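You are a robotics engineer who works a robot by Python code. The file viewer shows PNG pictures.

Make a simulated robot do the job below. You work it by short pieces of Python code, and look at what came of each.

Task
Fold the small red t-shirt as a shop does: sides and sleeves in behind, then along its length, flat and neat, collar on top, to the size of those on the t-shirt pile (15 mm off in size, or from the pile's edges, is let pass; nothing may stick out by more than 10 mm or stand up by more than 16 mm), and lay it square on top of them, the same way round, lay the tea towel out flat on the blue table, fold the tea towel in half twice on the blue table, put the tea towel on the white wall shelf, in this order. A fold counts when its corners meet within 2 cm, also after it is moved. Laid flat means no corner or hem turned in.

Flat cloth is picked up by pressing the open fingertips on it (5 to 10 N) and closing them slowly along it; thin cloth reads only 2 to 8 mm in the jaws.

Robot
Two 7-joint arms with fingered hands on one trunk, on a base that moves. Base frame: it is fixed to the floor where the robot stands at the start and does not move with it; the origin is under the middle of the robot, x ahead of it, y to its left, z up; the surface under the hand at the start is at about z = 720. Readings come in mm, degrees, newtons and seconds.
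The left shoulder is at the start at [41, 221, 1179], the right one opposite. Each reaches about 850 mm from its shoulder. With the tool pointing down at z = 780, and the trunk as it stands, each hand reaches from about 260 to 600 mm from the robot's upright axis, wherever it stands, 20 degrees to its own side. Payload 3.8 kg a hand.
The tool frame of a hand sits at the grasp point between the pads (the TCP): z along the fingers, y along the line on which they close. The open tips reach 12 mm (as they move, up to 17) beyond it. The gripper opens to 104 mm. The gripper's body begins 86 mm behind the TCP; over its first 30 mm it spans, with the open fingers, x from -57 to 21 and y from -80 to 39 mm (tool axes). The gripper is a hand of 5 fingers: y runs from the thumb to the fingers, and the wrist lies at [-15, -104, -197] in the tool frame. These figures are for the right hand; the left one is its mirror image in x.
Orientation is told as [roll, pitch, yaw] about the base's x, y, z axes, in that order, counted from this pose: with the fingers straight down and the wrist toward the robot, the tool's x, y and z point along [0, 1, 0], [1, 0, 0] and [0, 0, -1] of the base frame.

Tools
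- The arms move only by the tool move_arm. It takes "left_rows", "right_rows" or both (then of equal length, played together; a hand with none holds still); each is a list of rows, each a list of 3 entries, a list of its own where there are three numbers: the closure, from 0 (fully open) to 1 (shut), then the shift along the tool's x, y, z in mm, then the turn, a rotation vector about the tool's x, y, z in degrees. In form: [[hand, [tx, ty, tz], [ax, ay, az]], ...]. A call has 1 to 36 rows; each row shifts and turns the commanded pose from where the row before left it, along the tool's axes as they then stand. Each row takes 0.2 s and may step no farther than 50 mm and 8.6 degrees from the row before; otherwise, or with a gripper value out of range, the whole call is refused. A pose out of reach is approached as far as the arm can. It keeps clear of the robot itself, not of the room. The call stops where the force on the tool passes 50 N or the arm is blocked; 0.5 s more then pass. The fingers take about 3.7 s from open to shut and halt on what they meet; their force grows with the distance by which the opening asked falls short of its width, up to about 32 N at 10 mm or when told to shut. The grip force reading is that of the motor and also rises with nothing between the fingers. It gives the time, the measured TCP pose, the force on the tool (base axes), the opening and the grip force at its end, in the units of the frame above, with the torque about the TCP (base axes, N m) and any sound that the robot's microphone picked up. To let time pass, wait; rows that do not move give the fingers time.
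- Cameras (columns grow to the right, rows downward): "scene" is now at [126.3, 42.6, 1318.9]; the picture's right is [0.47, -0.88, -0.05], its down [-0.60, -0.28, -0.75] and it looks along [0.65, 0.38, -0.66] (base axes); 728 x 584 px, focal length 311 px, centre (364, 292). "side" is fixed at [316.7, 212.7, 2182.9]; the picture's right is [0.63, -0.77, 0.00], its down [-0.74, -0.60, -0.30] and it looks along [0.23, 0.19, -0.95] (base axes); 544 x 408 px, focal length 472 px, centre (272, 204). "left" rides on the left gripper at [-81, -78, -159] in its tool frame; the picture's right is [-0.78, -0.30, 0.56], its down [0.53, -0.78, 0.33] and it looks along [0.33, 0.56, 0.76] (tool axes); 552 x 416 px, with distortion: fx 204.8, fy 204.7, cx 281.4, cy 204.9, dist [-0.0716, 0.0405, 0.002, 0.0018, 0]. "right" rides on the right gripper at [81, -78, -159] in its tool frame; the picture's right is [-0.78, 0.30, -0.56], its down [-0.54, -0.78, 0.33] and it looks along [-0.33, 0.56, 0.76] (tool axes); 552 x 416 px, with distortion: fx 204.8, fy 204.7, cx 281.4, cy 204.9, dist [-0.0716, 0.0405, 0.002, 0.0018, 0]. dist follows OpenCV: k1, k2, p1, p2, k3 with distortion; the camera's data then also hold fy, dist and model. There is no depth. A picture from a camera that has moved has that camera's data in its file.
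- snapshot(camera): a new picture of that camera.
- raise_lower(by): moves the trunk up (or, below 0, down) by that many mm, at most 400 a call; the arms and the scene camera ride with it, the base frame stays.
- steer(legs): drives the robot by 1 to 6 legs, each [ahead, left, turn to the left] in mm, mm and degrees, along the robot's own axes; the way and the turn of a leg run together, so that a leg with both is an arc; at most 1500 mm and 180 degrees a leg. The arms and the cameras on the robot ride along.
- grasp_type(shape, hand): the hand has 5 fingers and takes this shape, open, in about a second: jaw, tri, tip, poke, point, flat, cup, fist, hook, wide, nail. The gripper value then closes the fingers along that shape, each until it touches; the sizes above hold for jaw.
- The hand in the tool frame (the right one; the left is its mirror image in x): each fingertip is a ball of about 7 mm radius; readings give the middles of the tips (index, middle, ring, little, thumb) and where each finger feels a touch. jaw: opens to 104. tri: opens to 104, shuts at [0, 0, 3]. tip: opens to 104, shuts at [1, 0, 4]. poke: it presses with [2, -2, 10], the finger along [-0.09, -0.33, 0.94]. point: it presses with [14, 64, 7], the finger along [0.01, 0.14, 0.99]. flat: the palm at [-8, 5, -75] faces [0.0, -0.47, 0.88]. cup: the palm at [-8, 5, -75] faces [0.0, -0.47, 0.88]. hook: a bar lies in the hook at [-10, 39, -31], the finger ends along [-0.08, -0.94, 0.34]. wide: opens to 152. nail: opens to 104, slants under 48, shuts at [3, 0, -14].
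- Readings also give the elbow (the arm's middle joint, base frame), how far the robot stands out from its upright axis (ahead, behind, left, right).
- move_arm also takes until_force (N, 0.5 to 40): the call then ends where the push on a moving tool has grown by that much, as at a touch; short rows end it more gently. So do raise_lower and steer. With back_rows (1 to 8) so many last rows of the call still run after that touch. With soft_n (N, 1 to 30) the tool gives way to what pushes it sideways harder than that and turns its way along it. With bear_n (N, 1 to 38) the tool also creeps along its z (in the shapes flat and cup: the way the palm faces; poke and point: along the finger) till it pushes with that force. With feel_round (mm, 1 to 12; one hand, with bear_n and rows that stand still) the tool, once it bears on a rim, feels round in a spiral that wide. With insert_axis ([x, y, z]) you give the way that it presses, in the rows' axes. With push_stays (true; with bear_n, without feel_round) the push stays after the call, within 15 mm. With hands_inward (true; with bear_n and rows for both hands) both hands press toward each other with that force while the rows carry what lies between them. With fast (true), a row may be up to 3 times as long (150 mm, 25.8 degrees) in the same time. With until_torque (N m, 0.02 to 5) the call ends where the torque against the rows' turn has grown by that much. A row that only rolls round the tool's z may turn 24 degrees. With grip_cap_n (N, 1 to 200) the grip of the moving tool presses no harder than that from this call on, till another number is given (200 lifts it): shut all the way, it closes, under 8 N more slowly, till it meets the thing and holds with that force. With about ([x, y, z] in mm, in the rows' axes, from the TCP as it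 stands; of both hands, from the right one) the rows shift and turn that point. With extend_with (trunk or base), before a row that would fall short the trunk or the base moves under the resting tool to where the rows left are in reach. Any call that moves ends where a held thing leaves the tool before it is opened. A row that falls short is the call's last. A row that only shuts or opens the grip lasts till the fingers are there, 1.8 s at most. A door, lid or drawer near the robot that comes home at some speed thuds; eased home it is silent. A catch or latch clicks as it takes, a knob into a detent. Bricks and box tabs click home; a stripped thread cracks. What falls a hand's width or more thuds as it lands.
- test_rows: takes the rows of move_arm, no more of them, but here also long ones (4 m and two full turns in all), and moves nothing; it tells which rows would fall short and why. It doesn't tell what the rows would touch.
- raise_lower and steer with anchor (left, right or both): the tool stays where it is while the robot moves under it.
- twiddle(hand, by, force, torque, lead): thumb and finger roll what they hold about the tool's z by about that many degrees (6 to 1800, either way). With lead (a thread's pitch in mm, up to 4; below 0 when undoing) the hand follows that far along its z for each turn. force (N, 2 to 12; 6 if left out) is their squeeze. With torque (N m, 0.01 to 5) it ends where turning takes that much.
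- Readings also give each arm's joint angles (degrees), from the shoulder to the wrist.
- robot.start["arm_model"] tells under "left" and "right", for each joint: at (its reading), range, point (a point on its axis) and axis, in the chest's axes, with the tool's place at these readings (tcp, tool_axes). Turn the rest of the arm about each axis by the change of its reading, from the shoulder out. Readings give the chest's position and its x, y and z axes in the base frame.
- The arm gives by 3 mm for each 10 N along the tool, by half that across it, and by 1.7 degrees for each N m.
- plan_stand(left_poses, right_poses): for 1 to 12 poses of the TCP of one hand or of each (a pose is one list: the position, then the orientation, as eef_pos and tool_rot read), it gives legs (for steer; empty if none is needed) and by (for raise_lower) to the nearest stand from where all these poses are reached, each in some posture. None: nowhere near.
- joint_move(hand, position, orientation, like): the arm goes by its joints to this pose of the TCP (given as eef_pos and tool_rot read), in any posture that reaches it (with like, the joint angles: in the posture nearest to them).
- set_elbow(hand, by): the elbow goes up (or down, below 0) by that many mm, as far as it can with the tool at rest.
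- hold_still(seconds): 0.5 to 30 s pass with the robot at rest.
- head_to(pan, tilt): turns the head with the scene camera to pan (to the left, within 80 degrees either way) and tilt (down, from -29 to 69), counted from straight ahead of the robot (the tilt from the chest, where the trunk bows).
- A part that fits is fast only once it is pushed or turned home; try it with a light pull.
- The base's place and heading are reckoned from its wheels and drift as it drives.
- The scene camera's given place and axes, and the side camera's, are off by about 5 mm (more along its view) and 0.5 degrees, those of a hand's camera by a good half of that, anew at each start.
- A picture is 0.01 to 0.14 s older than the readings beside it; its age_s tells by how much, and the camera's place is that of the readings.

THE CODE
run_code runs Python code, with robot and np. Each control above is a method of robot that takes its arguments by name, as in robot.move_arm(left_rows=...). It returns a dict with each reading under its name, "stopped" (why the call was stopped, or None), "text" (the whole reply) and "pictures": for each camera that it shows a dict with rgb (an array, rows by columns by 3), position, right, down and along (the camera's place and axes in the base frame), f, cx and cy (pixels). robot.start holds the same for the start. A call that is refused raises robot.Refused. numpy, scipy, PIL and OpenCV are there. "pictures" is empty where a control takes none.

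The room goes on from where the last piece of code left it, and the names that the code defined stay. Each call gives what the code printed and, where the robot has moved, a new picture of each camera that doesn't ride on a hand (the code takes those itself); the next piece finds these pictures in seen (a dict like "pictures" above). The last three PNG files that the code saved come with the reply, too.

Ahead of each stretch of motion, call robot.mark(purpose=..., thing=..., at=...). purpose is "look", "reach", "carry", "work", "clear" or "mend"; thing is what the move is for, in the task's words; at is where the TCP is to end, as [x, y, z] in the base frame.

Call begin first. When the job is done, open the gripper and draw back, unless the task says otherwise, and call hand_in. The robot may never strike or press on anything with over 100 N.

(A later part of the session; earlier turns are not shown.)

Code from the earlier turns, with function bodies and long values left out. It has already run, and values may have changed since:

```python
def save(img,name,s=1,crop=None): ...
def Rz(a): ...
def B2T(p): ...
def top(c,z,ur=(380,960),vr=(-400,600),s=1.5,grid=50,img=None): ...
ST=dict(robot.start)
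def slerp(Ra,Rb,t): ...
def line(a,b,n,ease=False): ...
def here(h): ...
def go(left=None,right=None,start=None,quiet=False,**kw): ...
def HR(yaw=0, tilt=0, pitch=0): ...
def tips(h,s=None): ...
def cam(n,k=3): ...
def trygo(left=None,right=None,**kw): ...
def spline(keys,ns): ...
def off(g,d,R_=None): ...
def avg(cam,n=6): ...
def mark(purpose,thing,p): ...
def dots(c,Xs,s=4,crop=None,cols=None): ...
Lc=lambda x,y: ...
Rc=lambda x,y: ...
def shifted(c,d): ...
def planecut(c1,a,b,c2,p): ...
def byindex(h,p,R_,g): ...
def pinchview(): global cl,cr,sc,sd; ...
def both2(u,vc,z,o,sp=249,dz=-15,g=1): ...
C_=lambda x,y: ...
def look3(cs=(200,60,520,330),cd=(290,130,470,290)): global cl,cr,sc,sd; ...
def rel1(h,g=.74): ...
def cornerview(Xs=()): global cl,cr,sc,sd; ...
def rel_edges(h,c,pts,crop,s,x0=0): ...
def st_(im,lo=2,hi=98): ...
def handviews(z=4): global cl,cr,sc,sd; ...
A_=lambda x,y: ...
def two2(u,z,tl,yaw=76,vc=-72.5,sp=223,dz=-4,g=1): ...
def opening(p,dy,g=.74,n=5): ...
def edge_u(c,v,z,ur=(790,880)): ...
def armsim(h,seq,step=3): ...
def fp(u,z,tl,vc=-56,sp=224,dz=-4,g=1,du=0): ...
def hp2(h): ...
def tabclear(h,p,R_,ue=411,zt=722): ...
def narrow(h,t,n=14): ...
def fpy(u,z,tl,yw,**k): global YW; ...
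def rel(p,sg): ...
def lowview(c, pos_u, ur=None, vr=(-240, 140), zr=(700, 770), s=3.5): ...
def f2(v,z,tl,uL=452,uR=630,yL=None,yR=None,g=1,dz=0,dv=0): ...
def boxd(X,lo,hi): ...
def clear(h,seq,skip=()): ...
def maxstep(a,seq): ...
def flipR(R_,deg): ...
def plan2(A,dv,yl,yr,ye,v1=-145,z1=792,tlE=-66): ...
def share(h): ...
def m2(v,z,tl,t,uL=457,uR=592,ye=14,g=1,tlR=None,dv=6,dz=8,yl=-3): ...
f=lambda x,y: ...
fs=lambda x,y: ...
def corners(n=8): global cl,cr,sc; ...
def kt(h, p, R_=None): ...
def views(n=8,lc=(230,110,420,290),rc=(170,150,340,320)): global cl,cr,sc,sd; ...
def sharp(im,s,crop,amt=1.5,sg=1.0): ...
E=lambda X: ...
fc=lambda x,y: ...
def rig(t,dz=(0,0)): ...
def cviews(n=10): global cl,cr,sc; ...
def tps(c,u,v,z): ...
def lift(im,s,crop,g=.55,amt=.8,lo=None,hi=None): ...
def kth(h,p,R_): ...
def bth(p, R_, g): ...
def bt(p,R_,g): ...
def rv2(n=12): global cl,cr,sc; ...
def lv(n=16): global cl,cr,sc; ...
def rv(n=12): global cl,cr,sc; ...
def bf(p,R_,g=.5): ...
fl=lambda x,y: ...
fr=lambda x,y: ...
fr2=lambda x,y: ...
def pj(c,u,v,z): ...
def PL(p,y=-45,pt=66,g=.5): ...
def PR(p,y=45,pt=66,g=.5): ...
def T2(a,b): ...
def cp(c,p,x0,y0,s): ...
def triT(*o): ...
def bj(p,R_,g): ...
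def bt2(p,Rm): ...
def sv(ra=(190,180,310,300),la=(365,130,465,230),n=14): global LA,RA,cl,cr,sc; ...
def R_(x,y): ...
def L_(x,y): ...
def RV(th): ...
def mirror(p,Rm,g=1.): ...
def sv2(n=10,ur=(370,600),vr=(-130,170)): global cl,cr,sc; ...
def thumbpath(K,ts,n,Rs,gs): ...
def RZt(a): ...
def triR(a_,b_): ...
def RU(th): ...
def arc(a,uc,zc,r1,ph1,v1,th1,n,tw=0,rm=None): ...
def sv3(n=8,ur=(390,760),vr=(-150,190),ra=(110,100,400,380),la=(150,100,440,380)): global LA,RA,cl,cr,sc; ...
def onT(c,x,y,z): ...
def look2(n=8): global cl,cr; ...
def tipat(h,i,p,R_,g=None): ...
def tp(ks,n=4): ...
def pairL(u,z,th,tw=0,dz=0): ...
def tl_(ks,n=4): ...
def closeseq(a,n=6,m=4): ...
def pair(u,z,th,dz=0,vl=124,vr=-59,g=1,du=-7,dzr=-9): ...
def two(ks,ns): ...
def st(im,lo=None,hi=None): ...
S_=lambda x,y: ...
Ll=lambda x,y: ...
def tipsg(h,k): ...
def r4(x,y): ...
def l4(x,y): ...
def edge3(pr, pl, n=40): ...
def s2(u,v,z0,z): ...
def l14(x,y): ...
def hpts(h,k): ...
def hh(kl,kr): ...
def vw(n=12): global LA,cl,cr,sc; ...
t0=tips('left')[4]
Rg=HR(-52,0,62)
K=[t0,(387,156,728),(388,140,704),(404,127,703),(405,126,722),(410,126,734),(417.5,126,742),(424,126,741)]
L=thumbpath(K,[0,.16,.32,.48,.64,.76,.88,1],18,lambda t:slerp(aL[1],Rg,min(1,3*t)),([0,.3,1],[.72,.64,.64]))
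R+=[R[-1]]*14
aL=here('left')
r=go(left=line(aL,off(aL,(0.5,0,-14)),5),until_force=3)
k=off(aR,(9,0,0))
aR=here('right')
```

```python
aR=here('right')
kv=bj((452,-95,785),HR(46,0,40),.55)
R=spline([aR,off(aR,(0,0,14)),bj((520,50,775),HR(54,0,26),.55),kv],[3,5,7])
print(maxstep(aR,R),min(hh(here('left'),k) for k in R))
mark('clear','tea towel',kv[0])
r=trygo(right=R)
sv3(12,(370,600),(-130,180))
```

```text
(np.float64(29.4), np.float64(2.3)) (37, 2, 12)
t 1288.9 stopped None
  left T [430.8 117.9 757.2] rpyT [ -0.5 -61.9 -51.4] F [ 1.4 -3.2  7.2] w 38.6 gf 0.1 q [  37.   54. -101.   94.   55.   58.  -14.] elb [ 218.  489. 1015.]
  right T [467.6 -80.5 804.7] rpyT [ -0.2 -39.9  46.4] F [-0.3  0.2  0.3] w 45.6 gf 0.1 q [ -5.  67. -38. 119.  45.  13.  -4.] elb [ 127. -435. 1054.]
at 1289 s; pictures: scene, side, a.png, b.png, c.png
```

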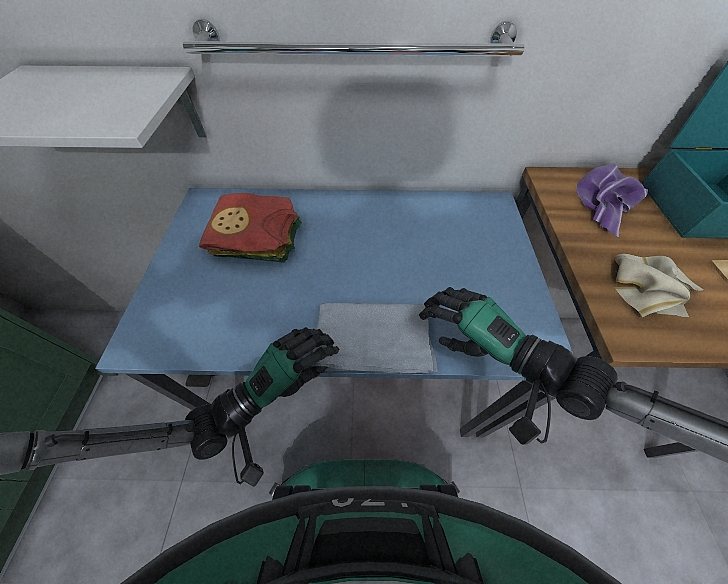

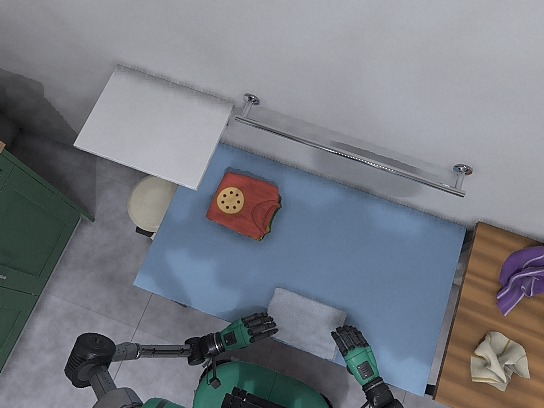

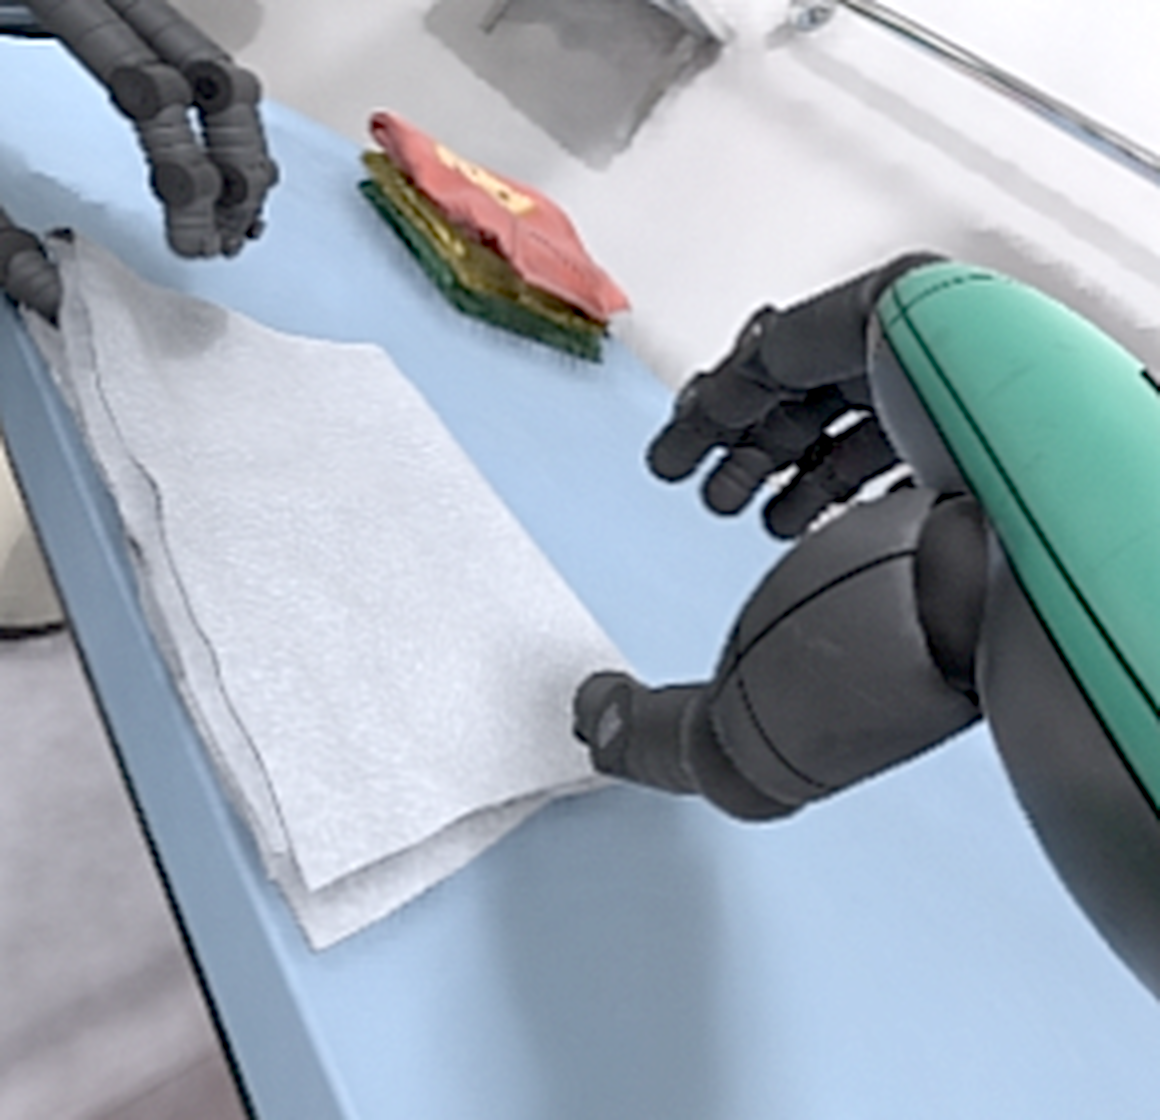

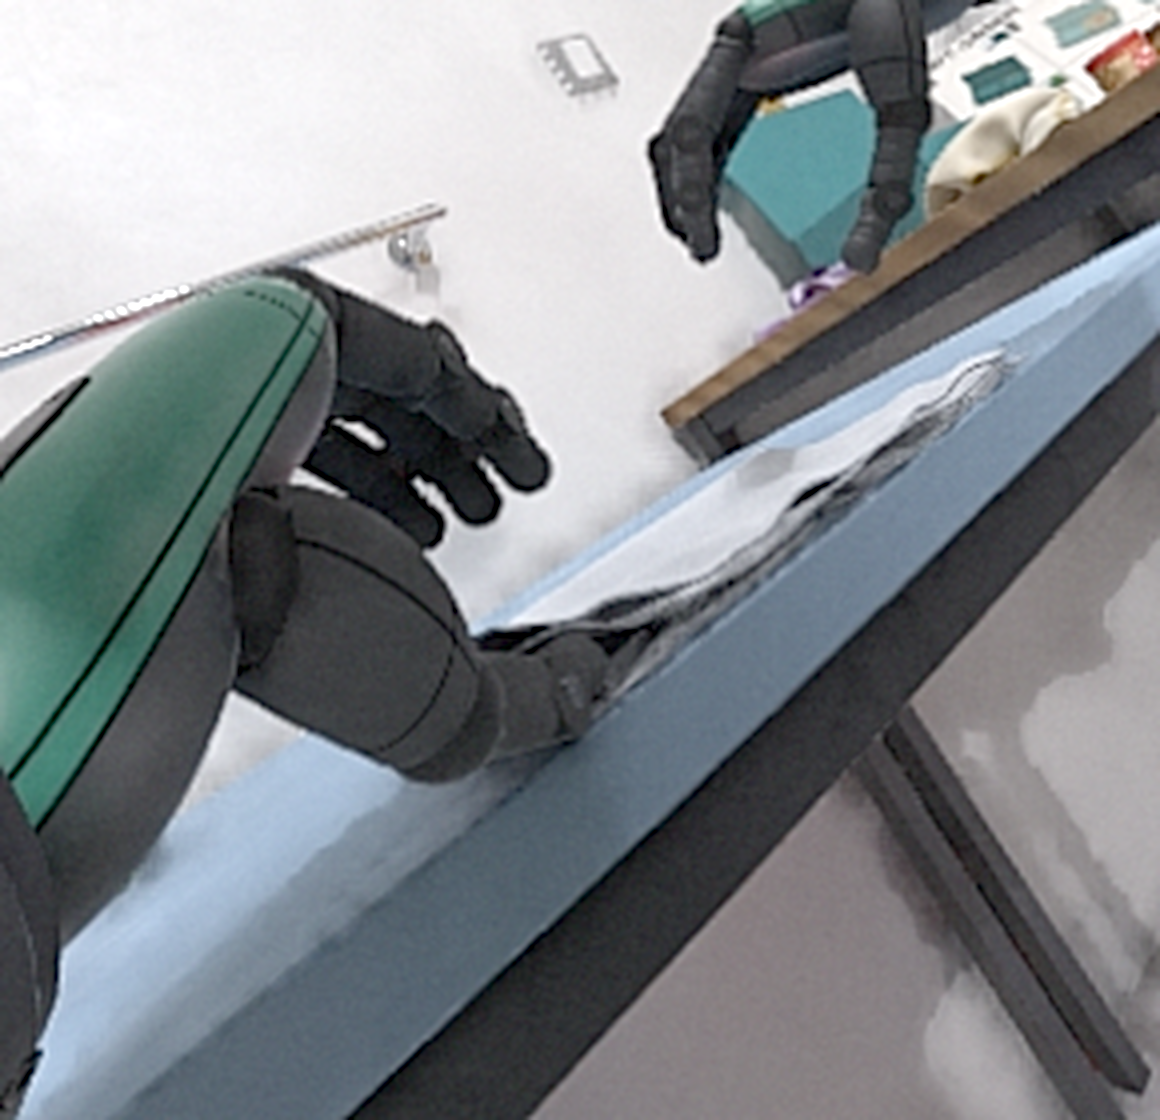

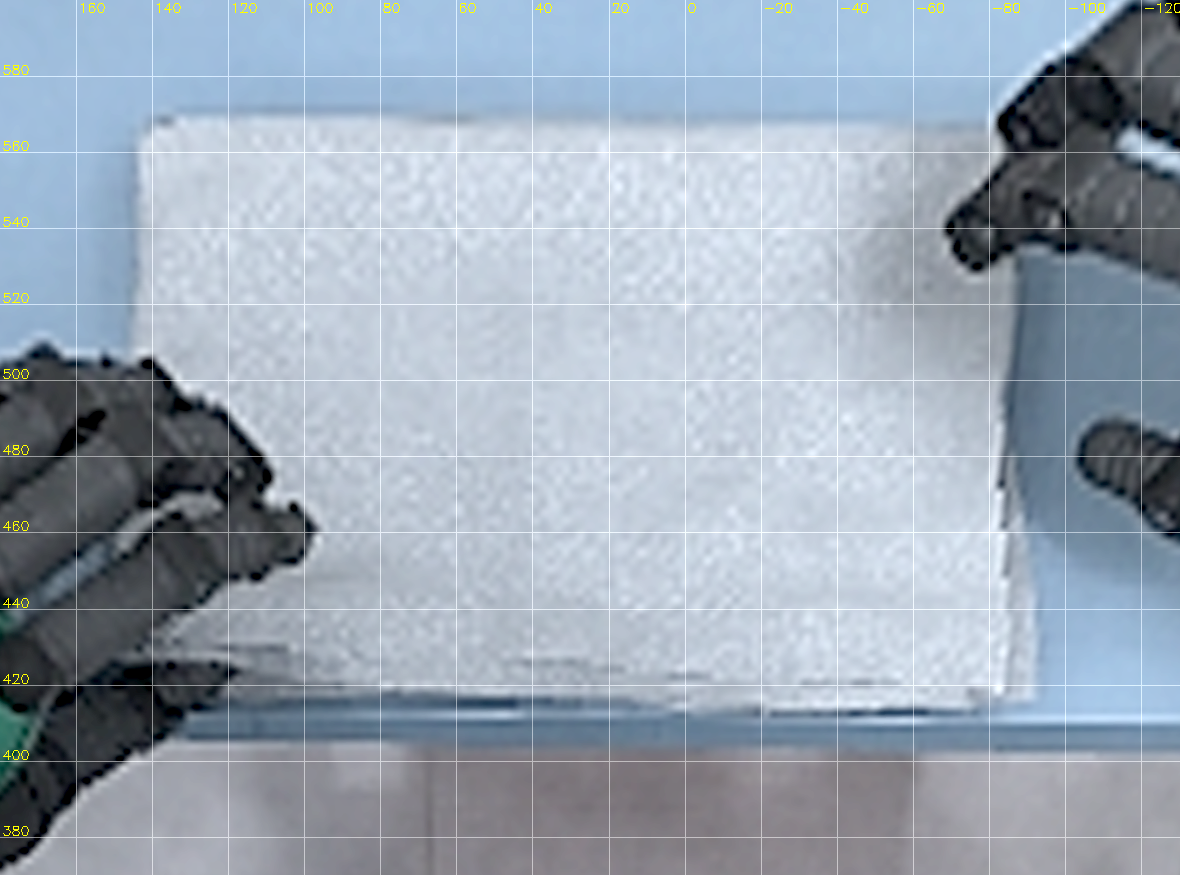

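```python
cr=avg('right',50);cl=avg('left',30)
RA=(160,290,220,350);LA=(365,175,415,215)
save(lift(cr['rgb'],20,RA,1.8,1.2),'a.png');save(lift(cl['rgb'],22,LA,1.0,.8),'b.png')
im=top(cr,720,(400,450),(-105,-45),18,5);save(lift(im,1,(0,0,im.shape[1],im.shape[0]),1.8,0),'c.png')
```

```text
at 1289 s; pictures: a.png, b.png, c.png
```

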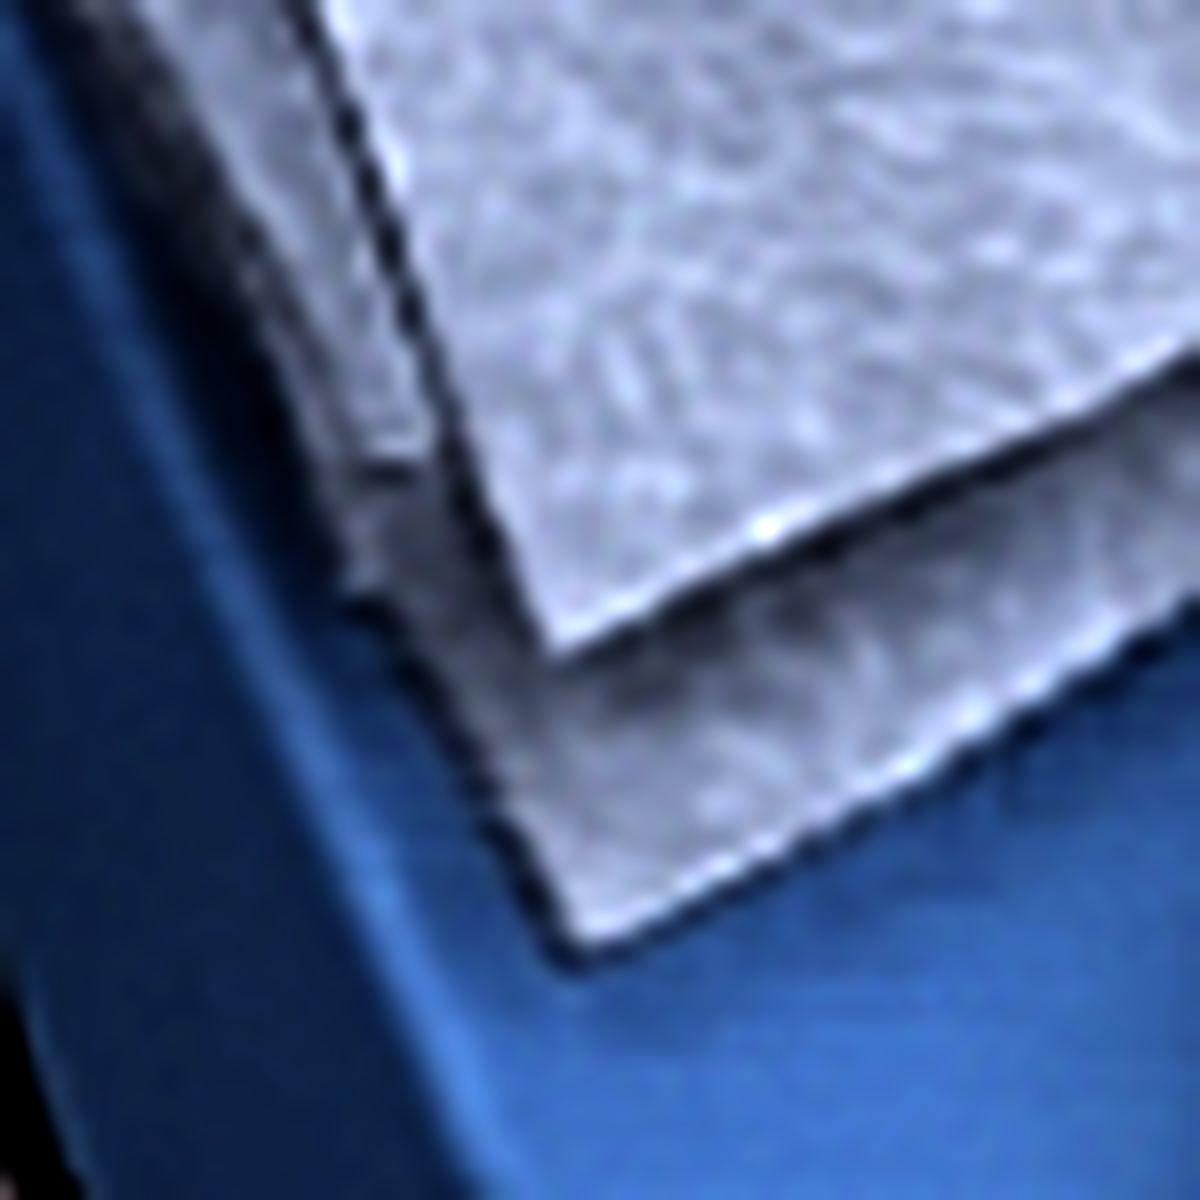

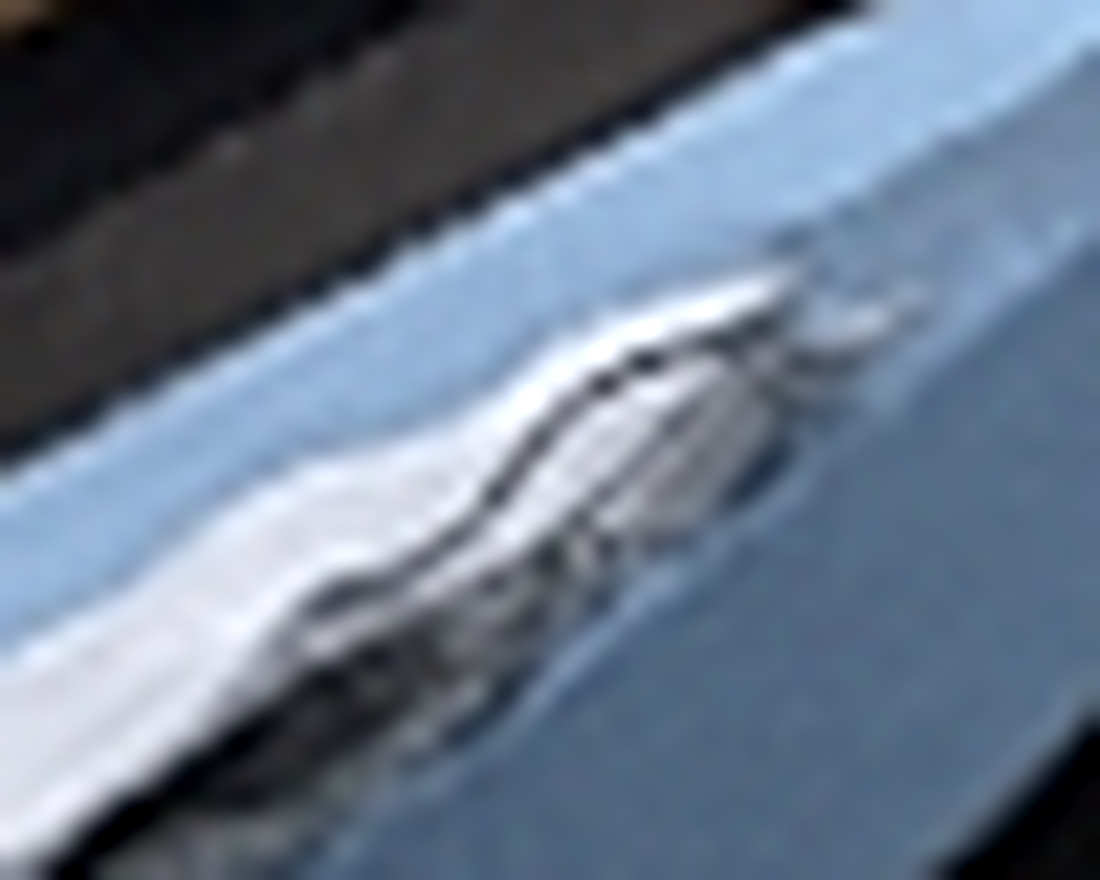

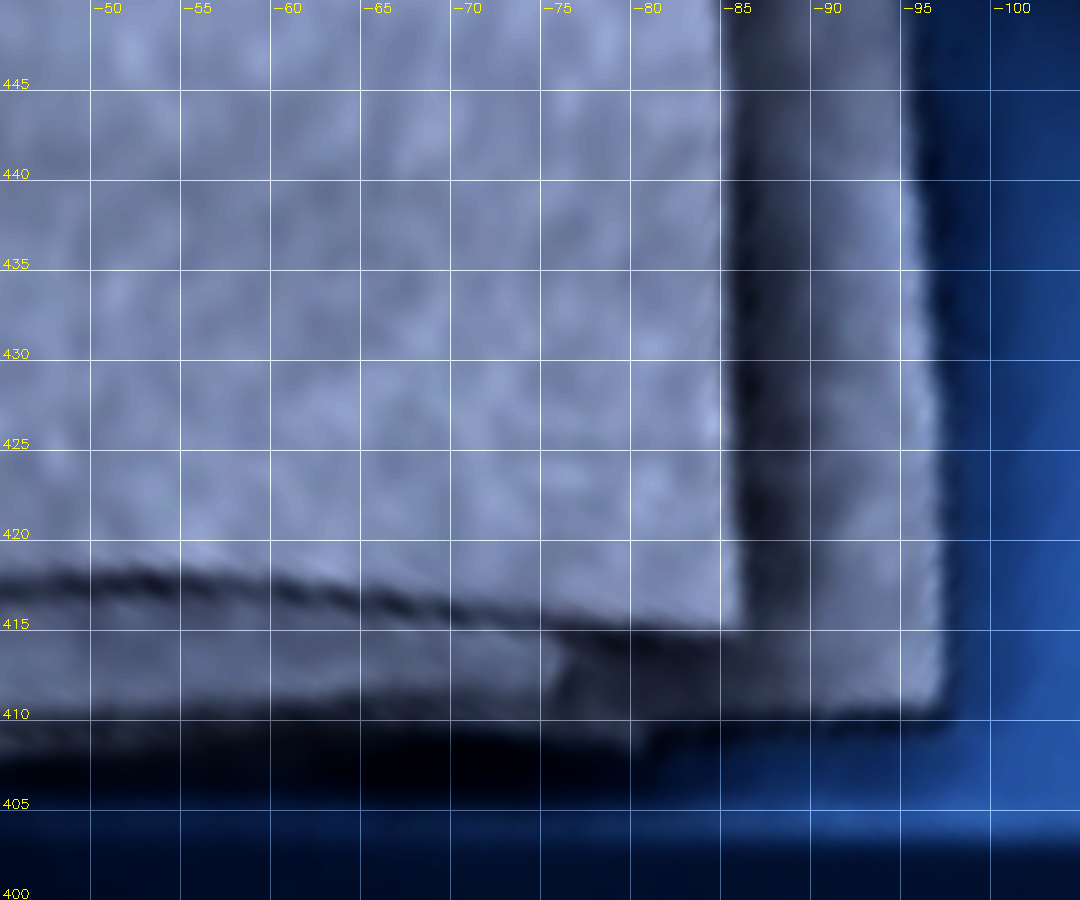

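```python
im=top(cr,722,(395,450),(-60,60),10,5);save(lift(im,1,(0,0,im.shape[1],im.shape[0]),1.3,0),'c.png')
aR=here('right');Rq=HR(46,0,40)
kh=tipat('right',4,(414,-14,738),Rq)
R=spline([aR,tipat('right',4,(422,-30,756),Rq),kh],[4,3])
print(min(hh(here('left'),k) for k in R),clear('right',R))
mark('work','tea towel',kh[0]-[0,6,11])
r=trygo(right=R);print(tips('right')[4].round(1))
cr=avg('right',20);cl=avg('left',12)
RA=(205,225,325,345);save(lift(cr['rgb'],10,RA,1.0,1.0),'a.png')
LA=(290,150,410,270);save(lift(cl['rgb'],10,LA,.8,.8),'b.png')
```

```text
(69, 0, 0) {'table': (24, 6, 1)}
t 1290.6 stopped None
  left T [430.7 118.2 757.3] rpyT [ -0.5 -61.9 -51.4] F [ 1.1 -2.5  7.5] w 36.3 gf 0.0 q [  37.   54. -101.   94.   55.   58.  -14.] elb [ 217.  489. 1015.]
  right T [430.3   2.5 761.2] rpyT [  0.3 -40.1  45.6] F [-0.8  0.1  0.3] w 45.6 gf 0.1 q [-12.  47. -38. 116.  40.   6. -17.] elb [  85. -373.  975.]
[414.4 -13.3 738.1]
at 1291 s; pictures: scene, side, c.png, a.png, b.png
```

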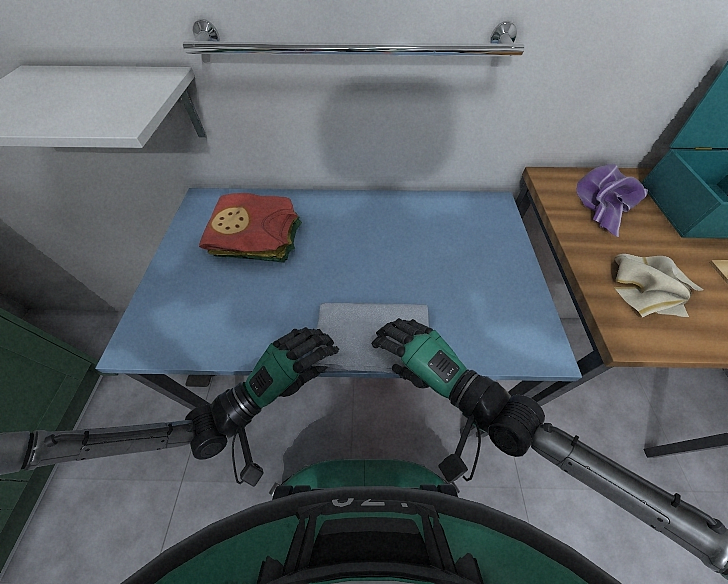

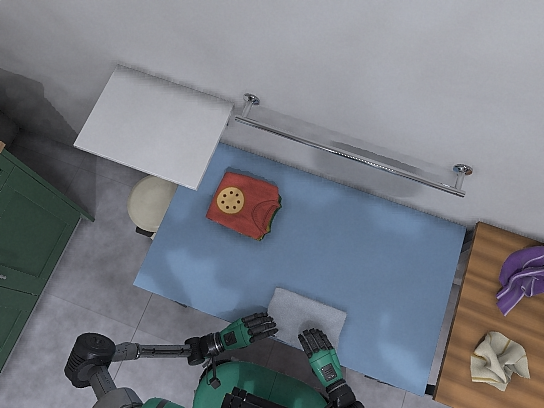

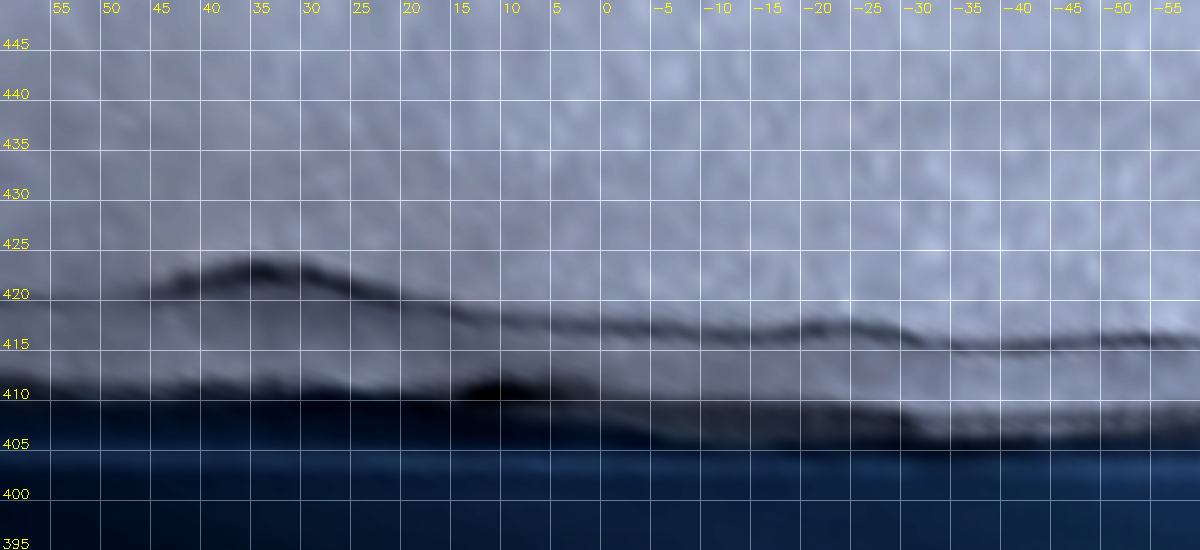

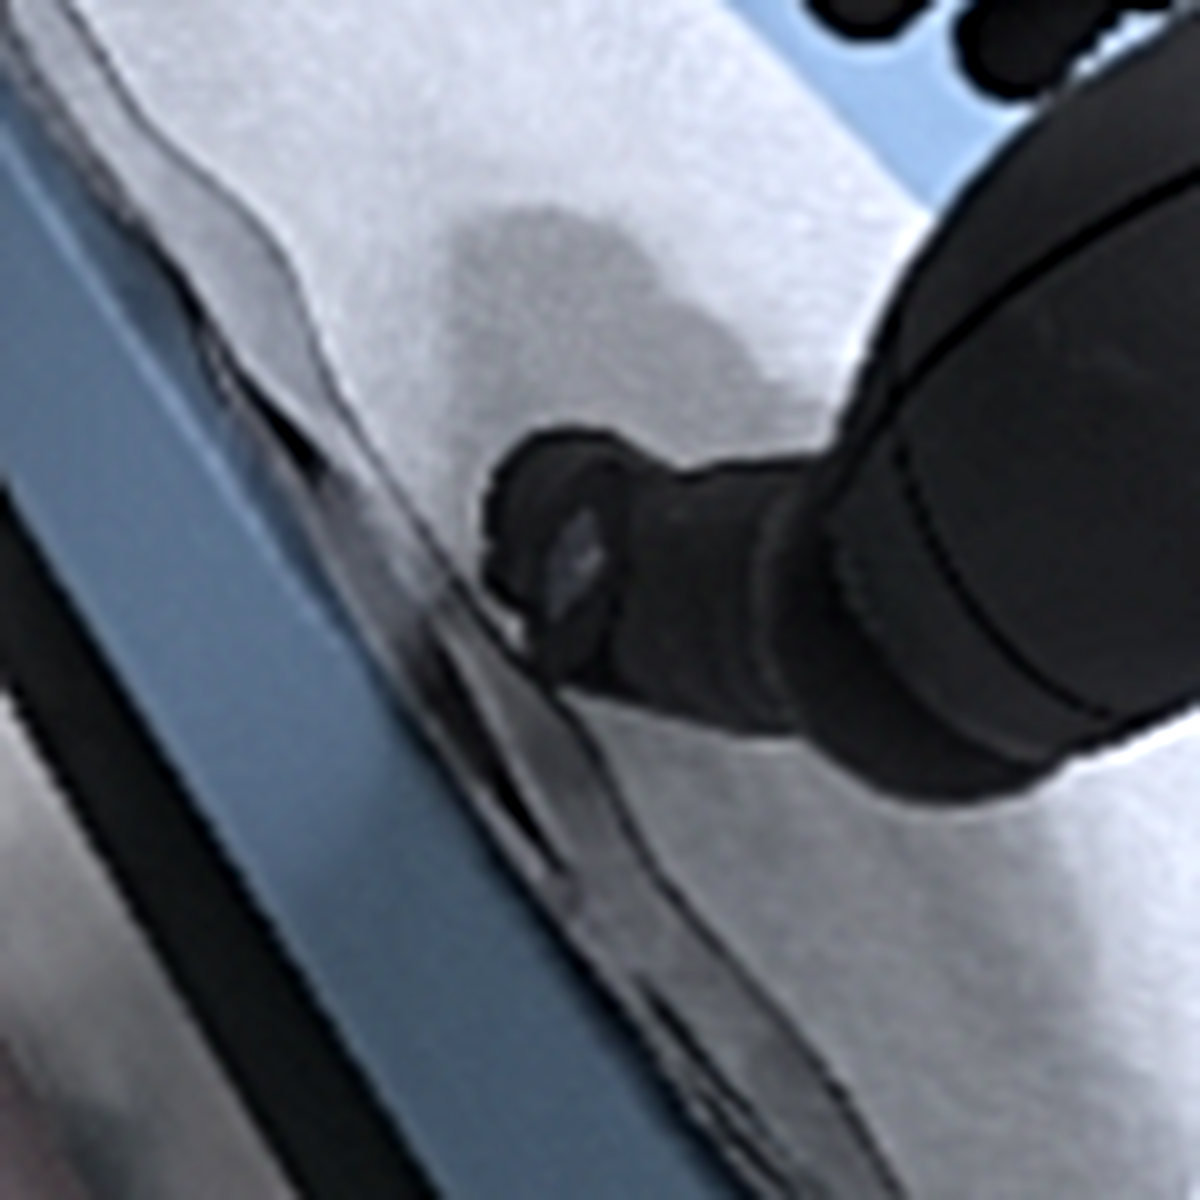

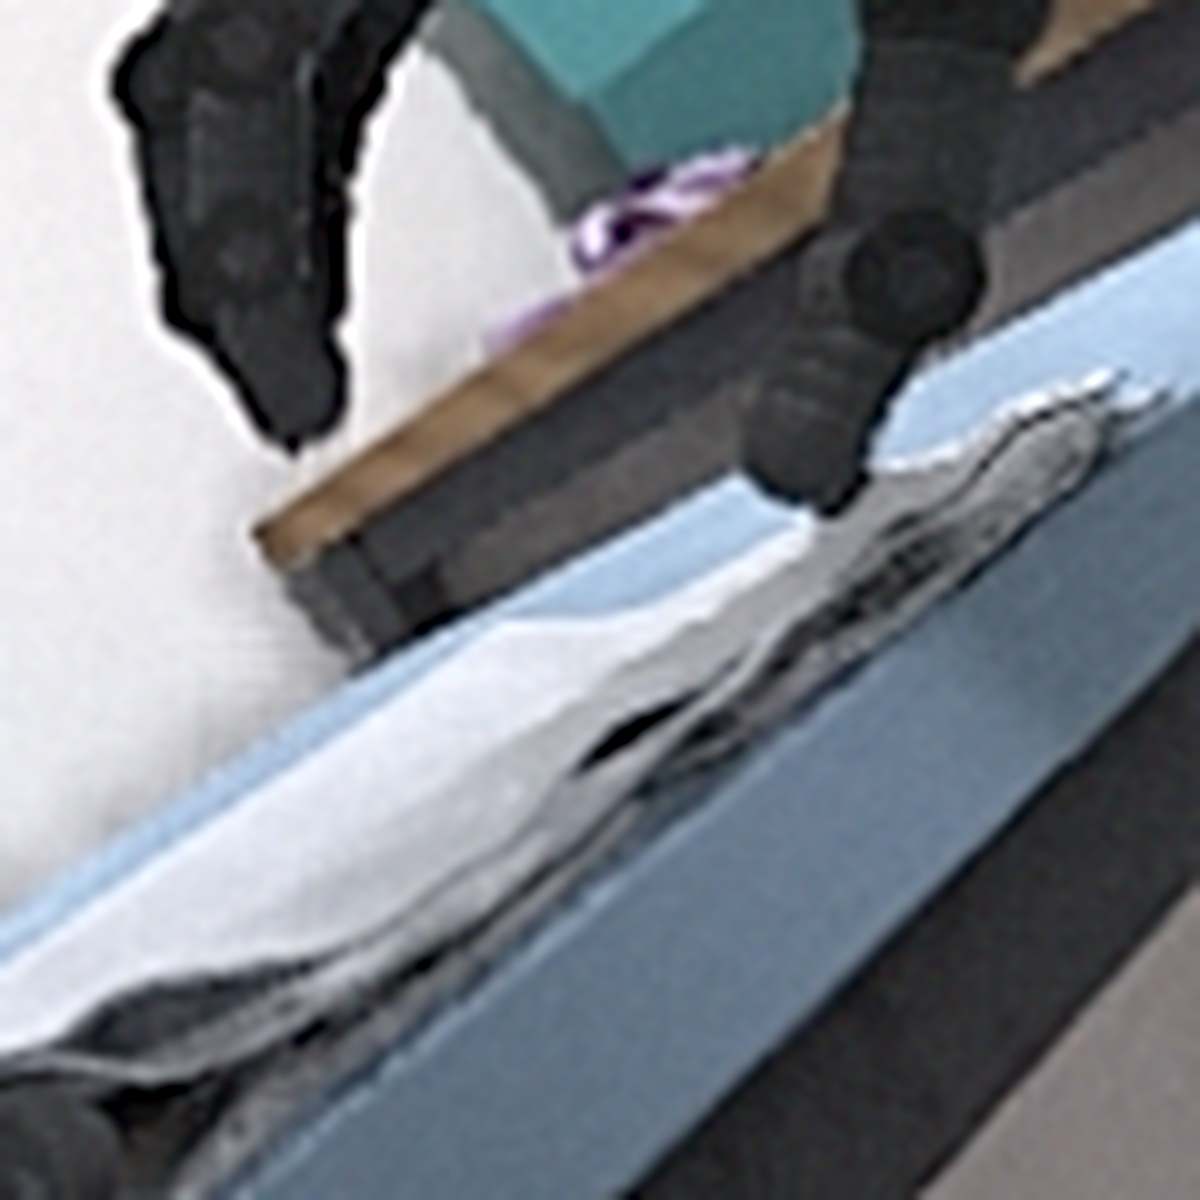

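```python
aR=here('right')
r=go(right=line(aR,off(aR,(-.5,0,-16)),5),until_force=1.8,quiet=True);print(r['stopped'],tips('right')[4].round(1),B2T(ST['right_force']).round(1))
if r['stopped']:
    aR=here('right');go(right=line(aR,off(aR,(0,-6.5,0)),4,True));print(tips('right')[4].round(1))
cr=avg('right',20);cl=avg('left',12);sc=cam('scene',12)
RA=(205,225,355,375);save(lift(cr['rgb'],8,RA,1.0,1.0),'a.png')
LA=(290,150,410,270);save(lift(cl['rgb'],10,LA,.8,.8),'b.png')
im=top(sc,724,(370,600),(-130,180),3.8,20);save(lift(im,1,(0,0,im.shape[1],im.shape[0]),.7,0),'c.png')
```

```text
stopped in row 5 (right hand): the force on the tool changed by as much as was asked; the commanded pose now lies on the row's line, as far along as the tool got [414.  -11.7 725.3] [-0.3  0.   1.3]
t 1293.6 stopped None
  left T [431.1 117.4 758. ] rpyT [ -0.4 -61.7 -51.4] F [ 1.2 -2.2  3.8] w 39.0 gf 0.0 q [  37.   54. -101.   95.   55.   58.  -14.] elb [ 217.  490. 1016.]
  right T [429.9  -3.6 748.4] rpyT [  0.4 -40.   45.6] F [-0.2  0.9  1.5] w 46.4 gf 0.1 q [-10.  48. -40. 113.  39.   9. -15.] elb [  92. -376.  977.]
[413.9 -19.9 725.5]
at 1294 s; pictures: scene, side, a.png, b.png, c.png
```

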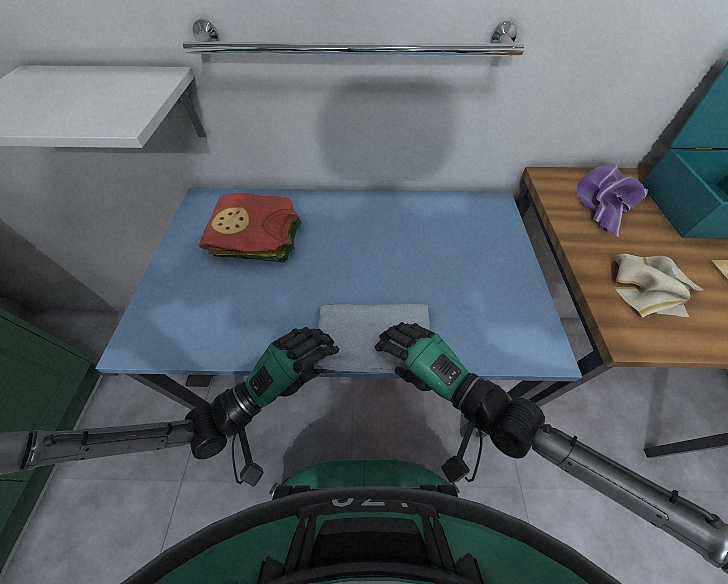

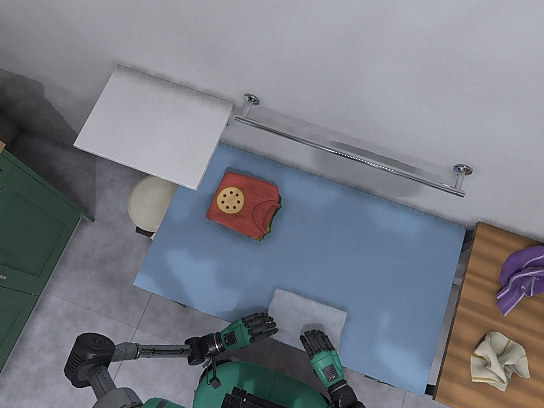

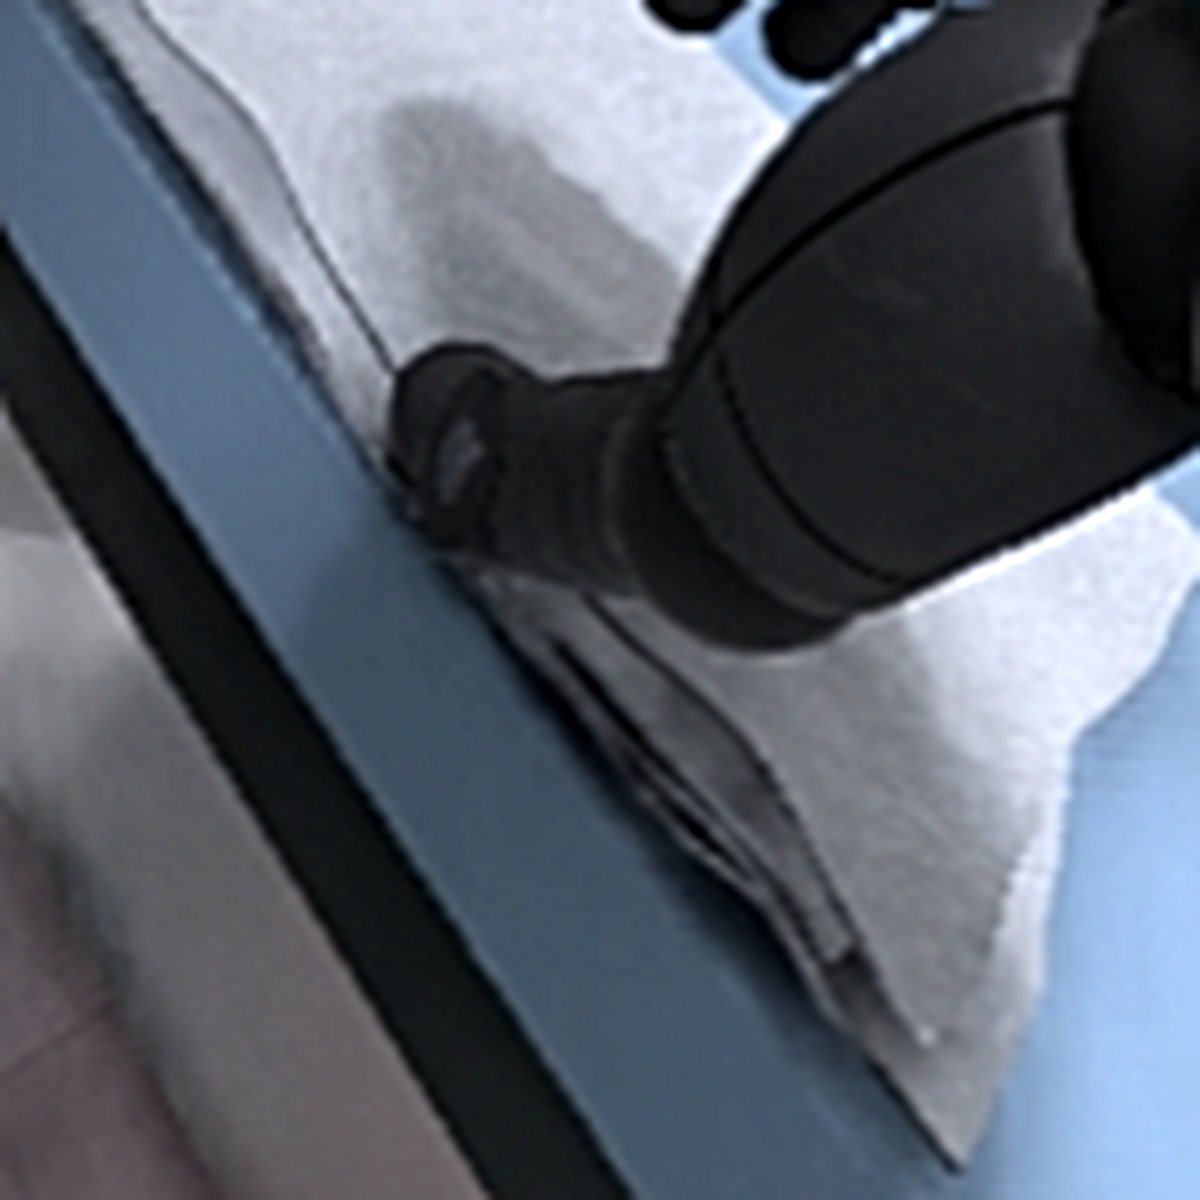

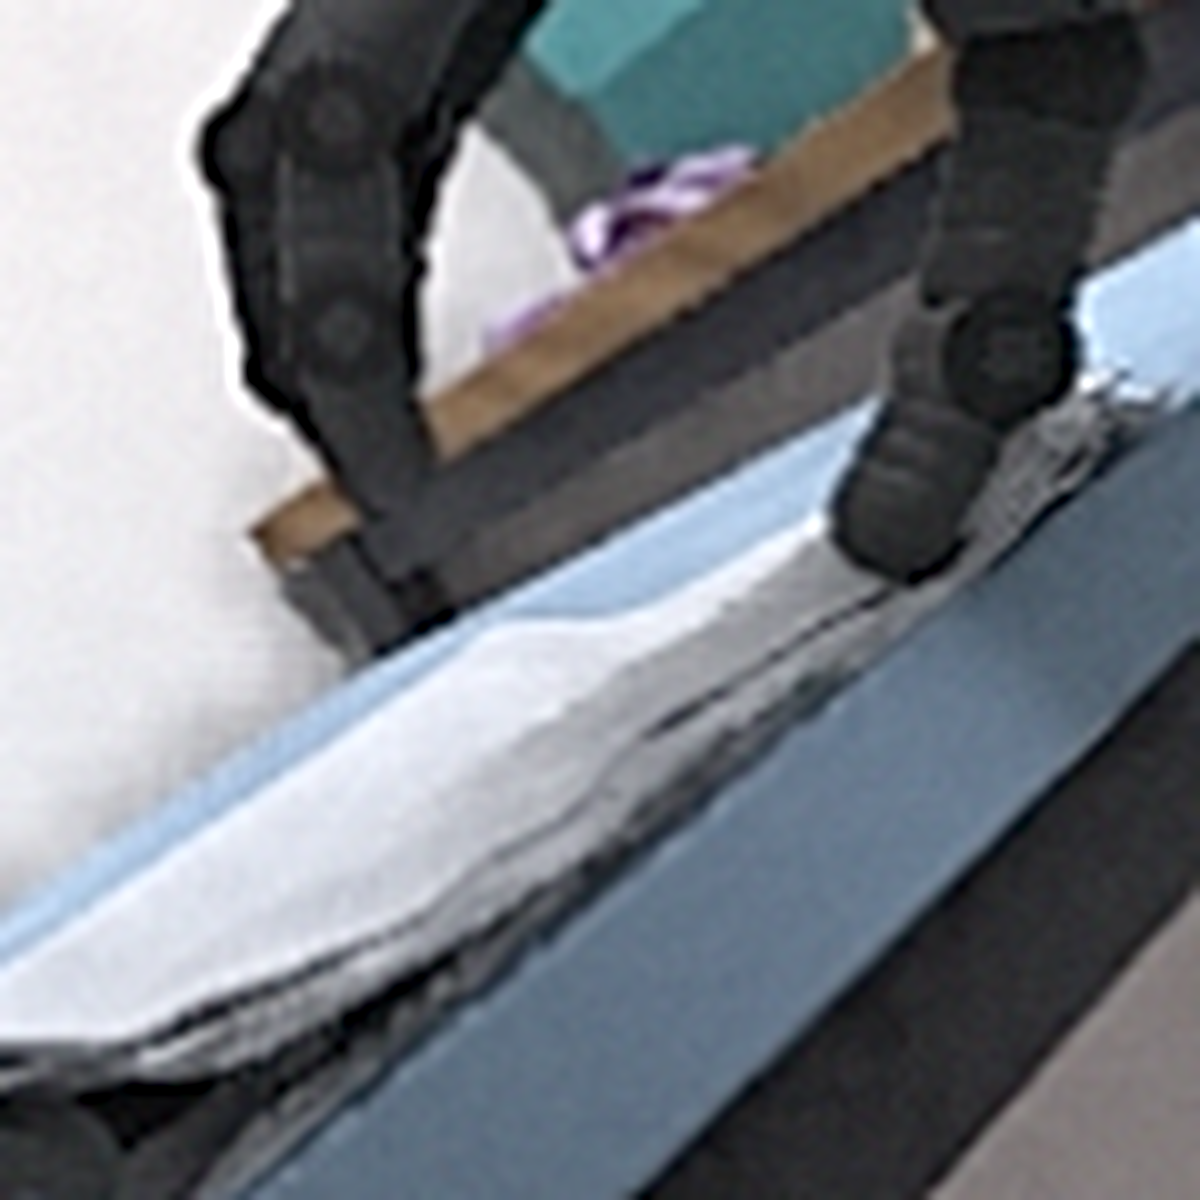

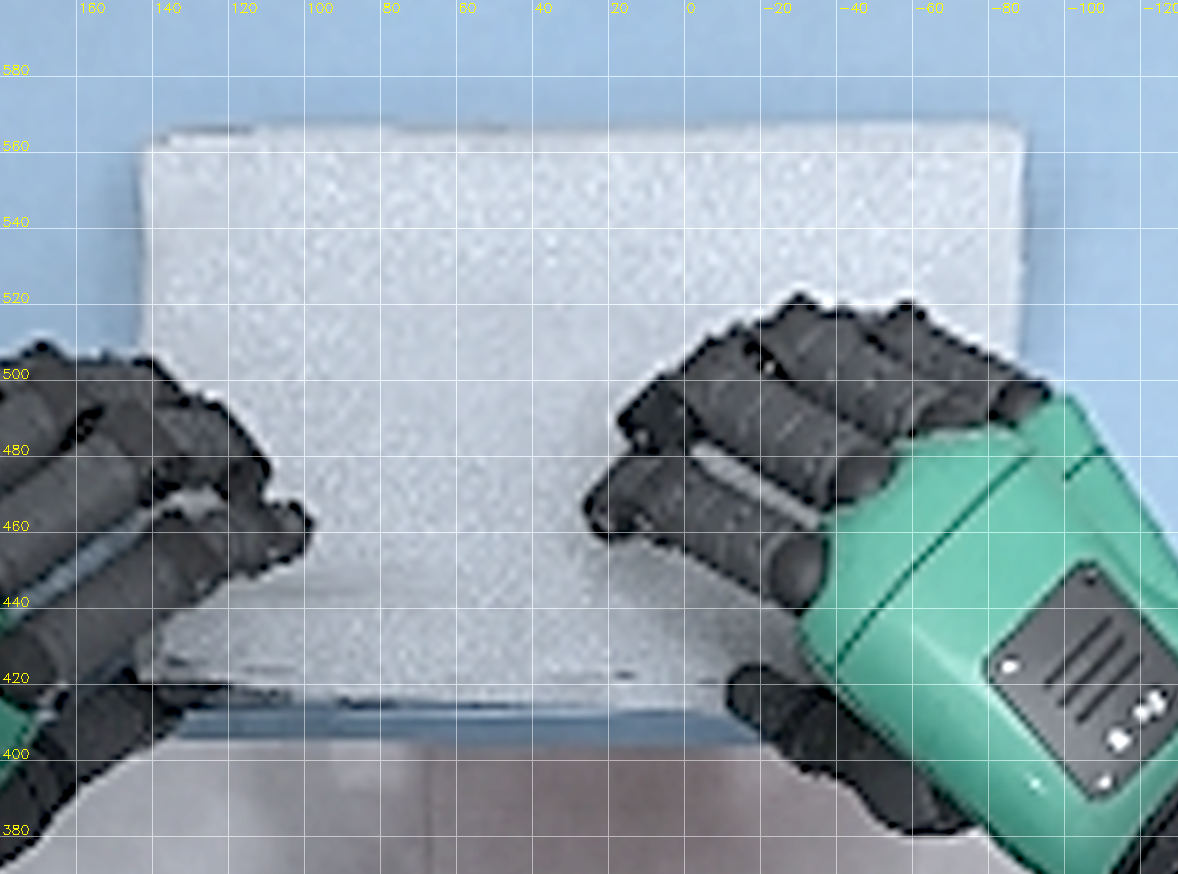

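```python
cr=avg('right',50)
RA=(290,325,345,380);save(lift(cr['rgb'],21,RA,1.6,1.2),'a.png')
im=top(cr,718,(400,450),(-105,-45),18,5);save(lift(im,1,(0,0,im.shape[1],im.shape[0]),1.5,0),'c.png')
print(B2T(cr['position']).round(1))
```

```text
[259.3 -65.  820.4]
at 1294 s; pictures: a.png, c.png
```

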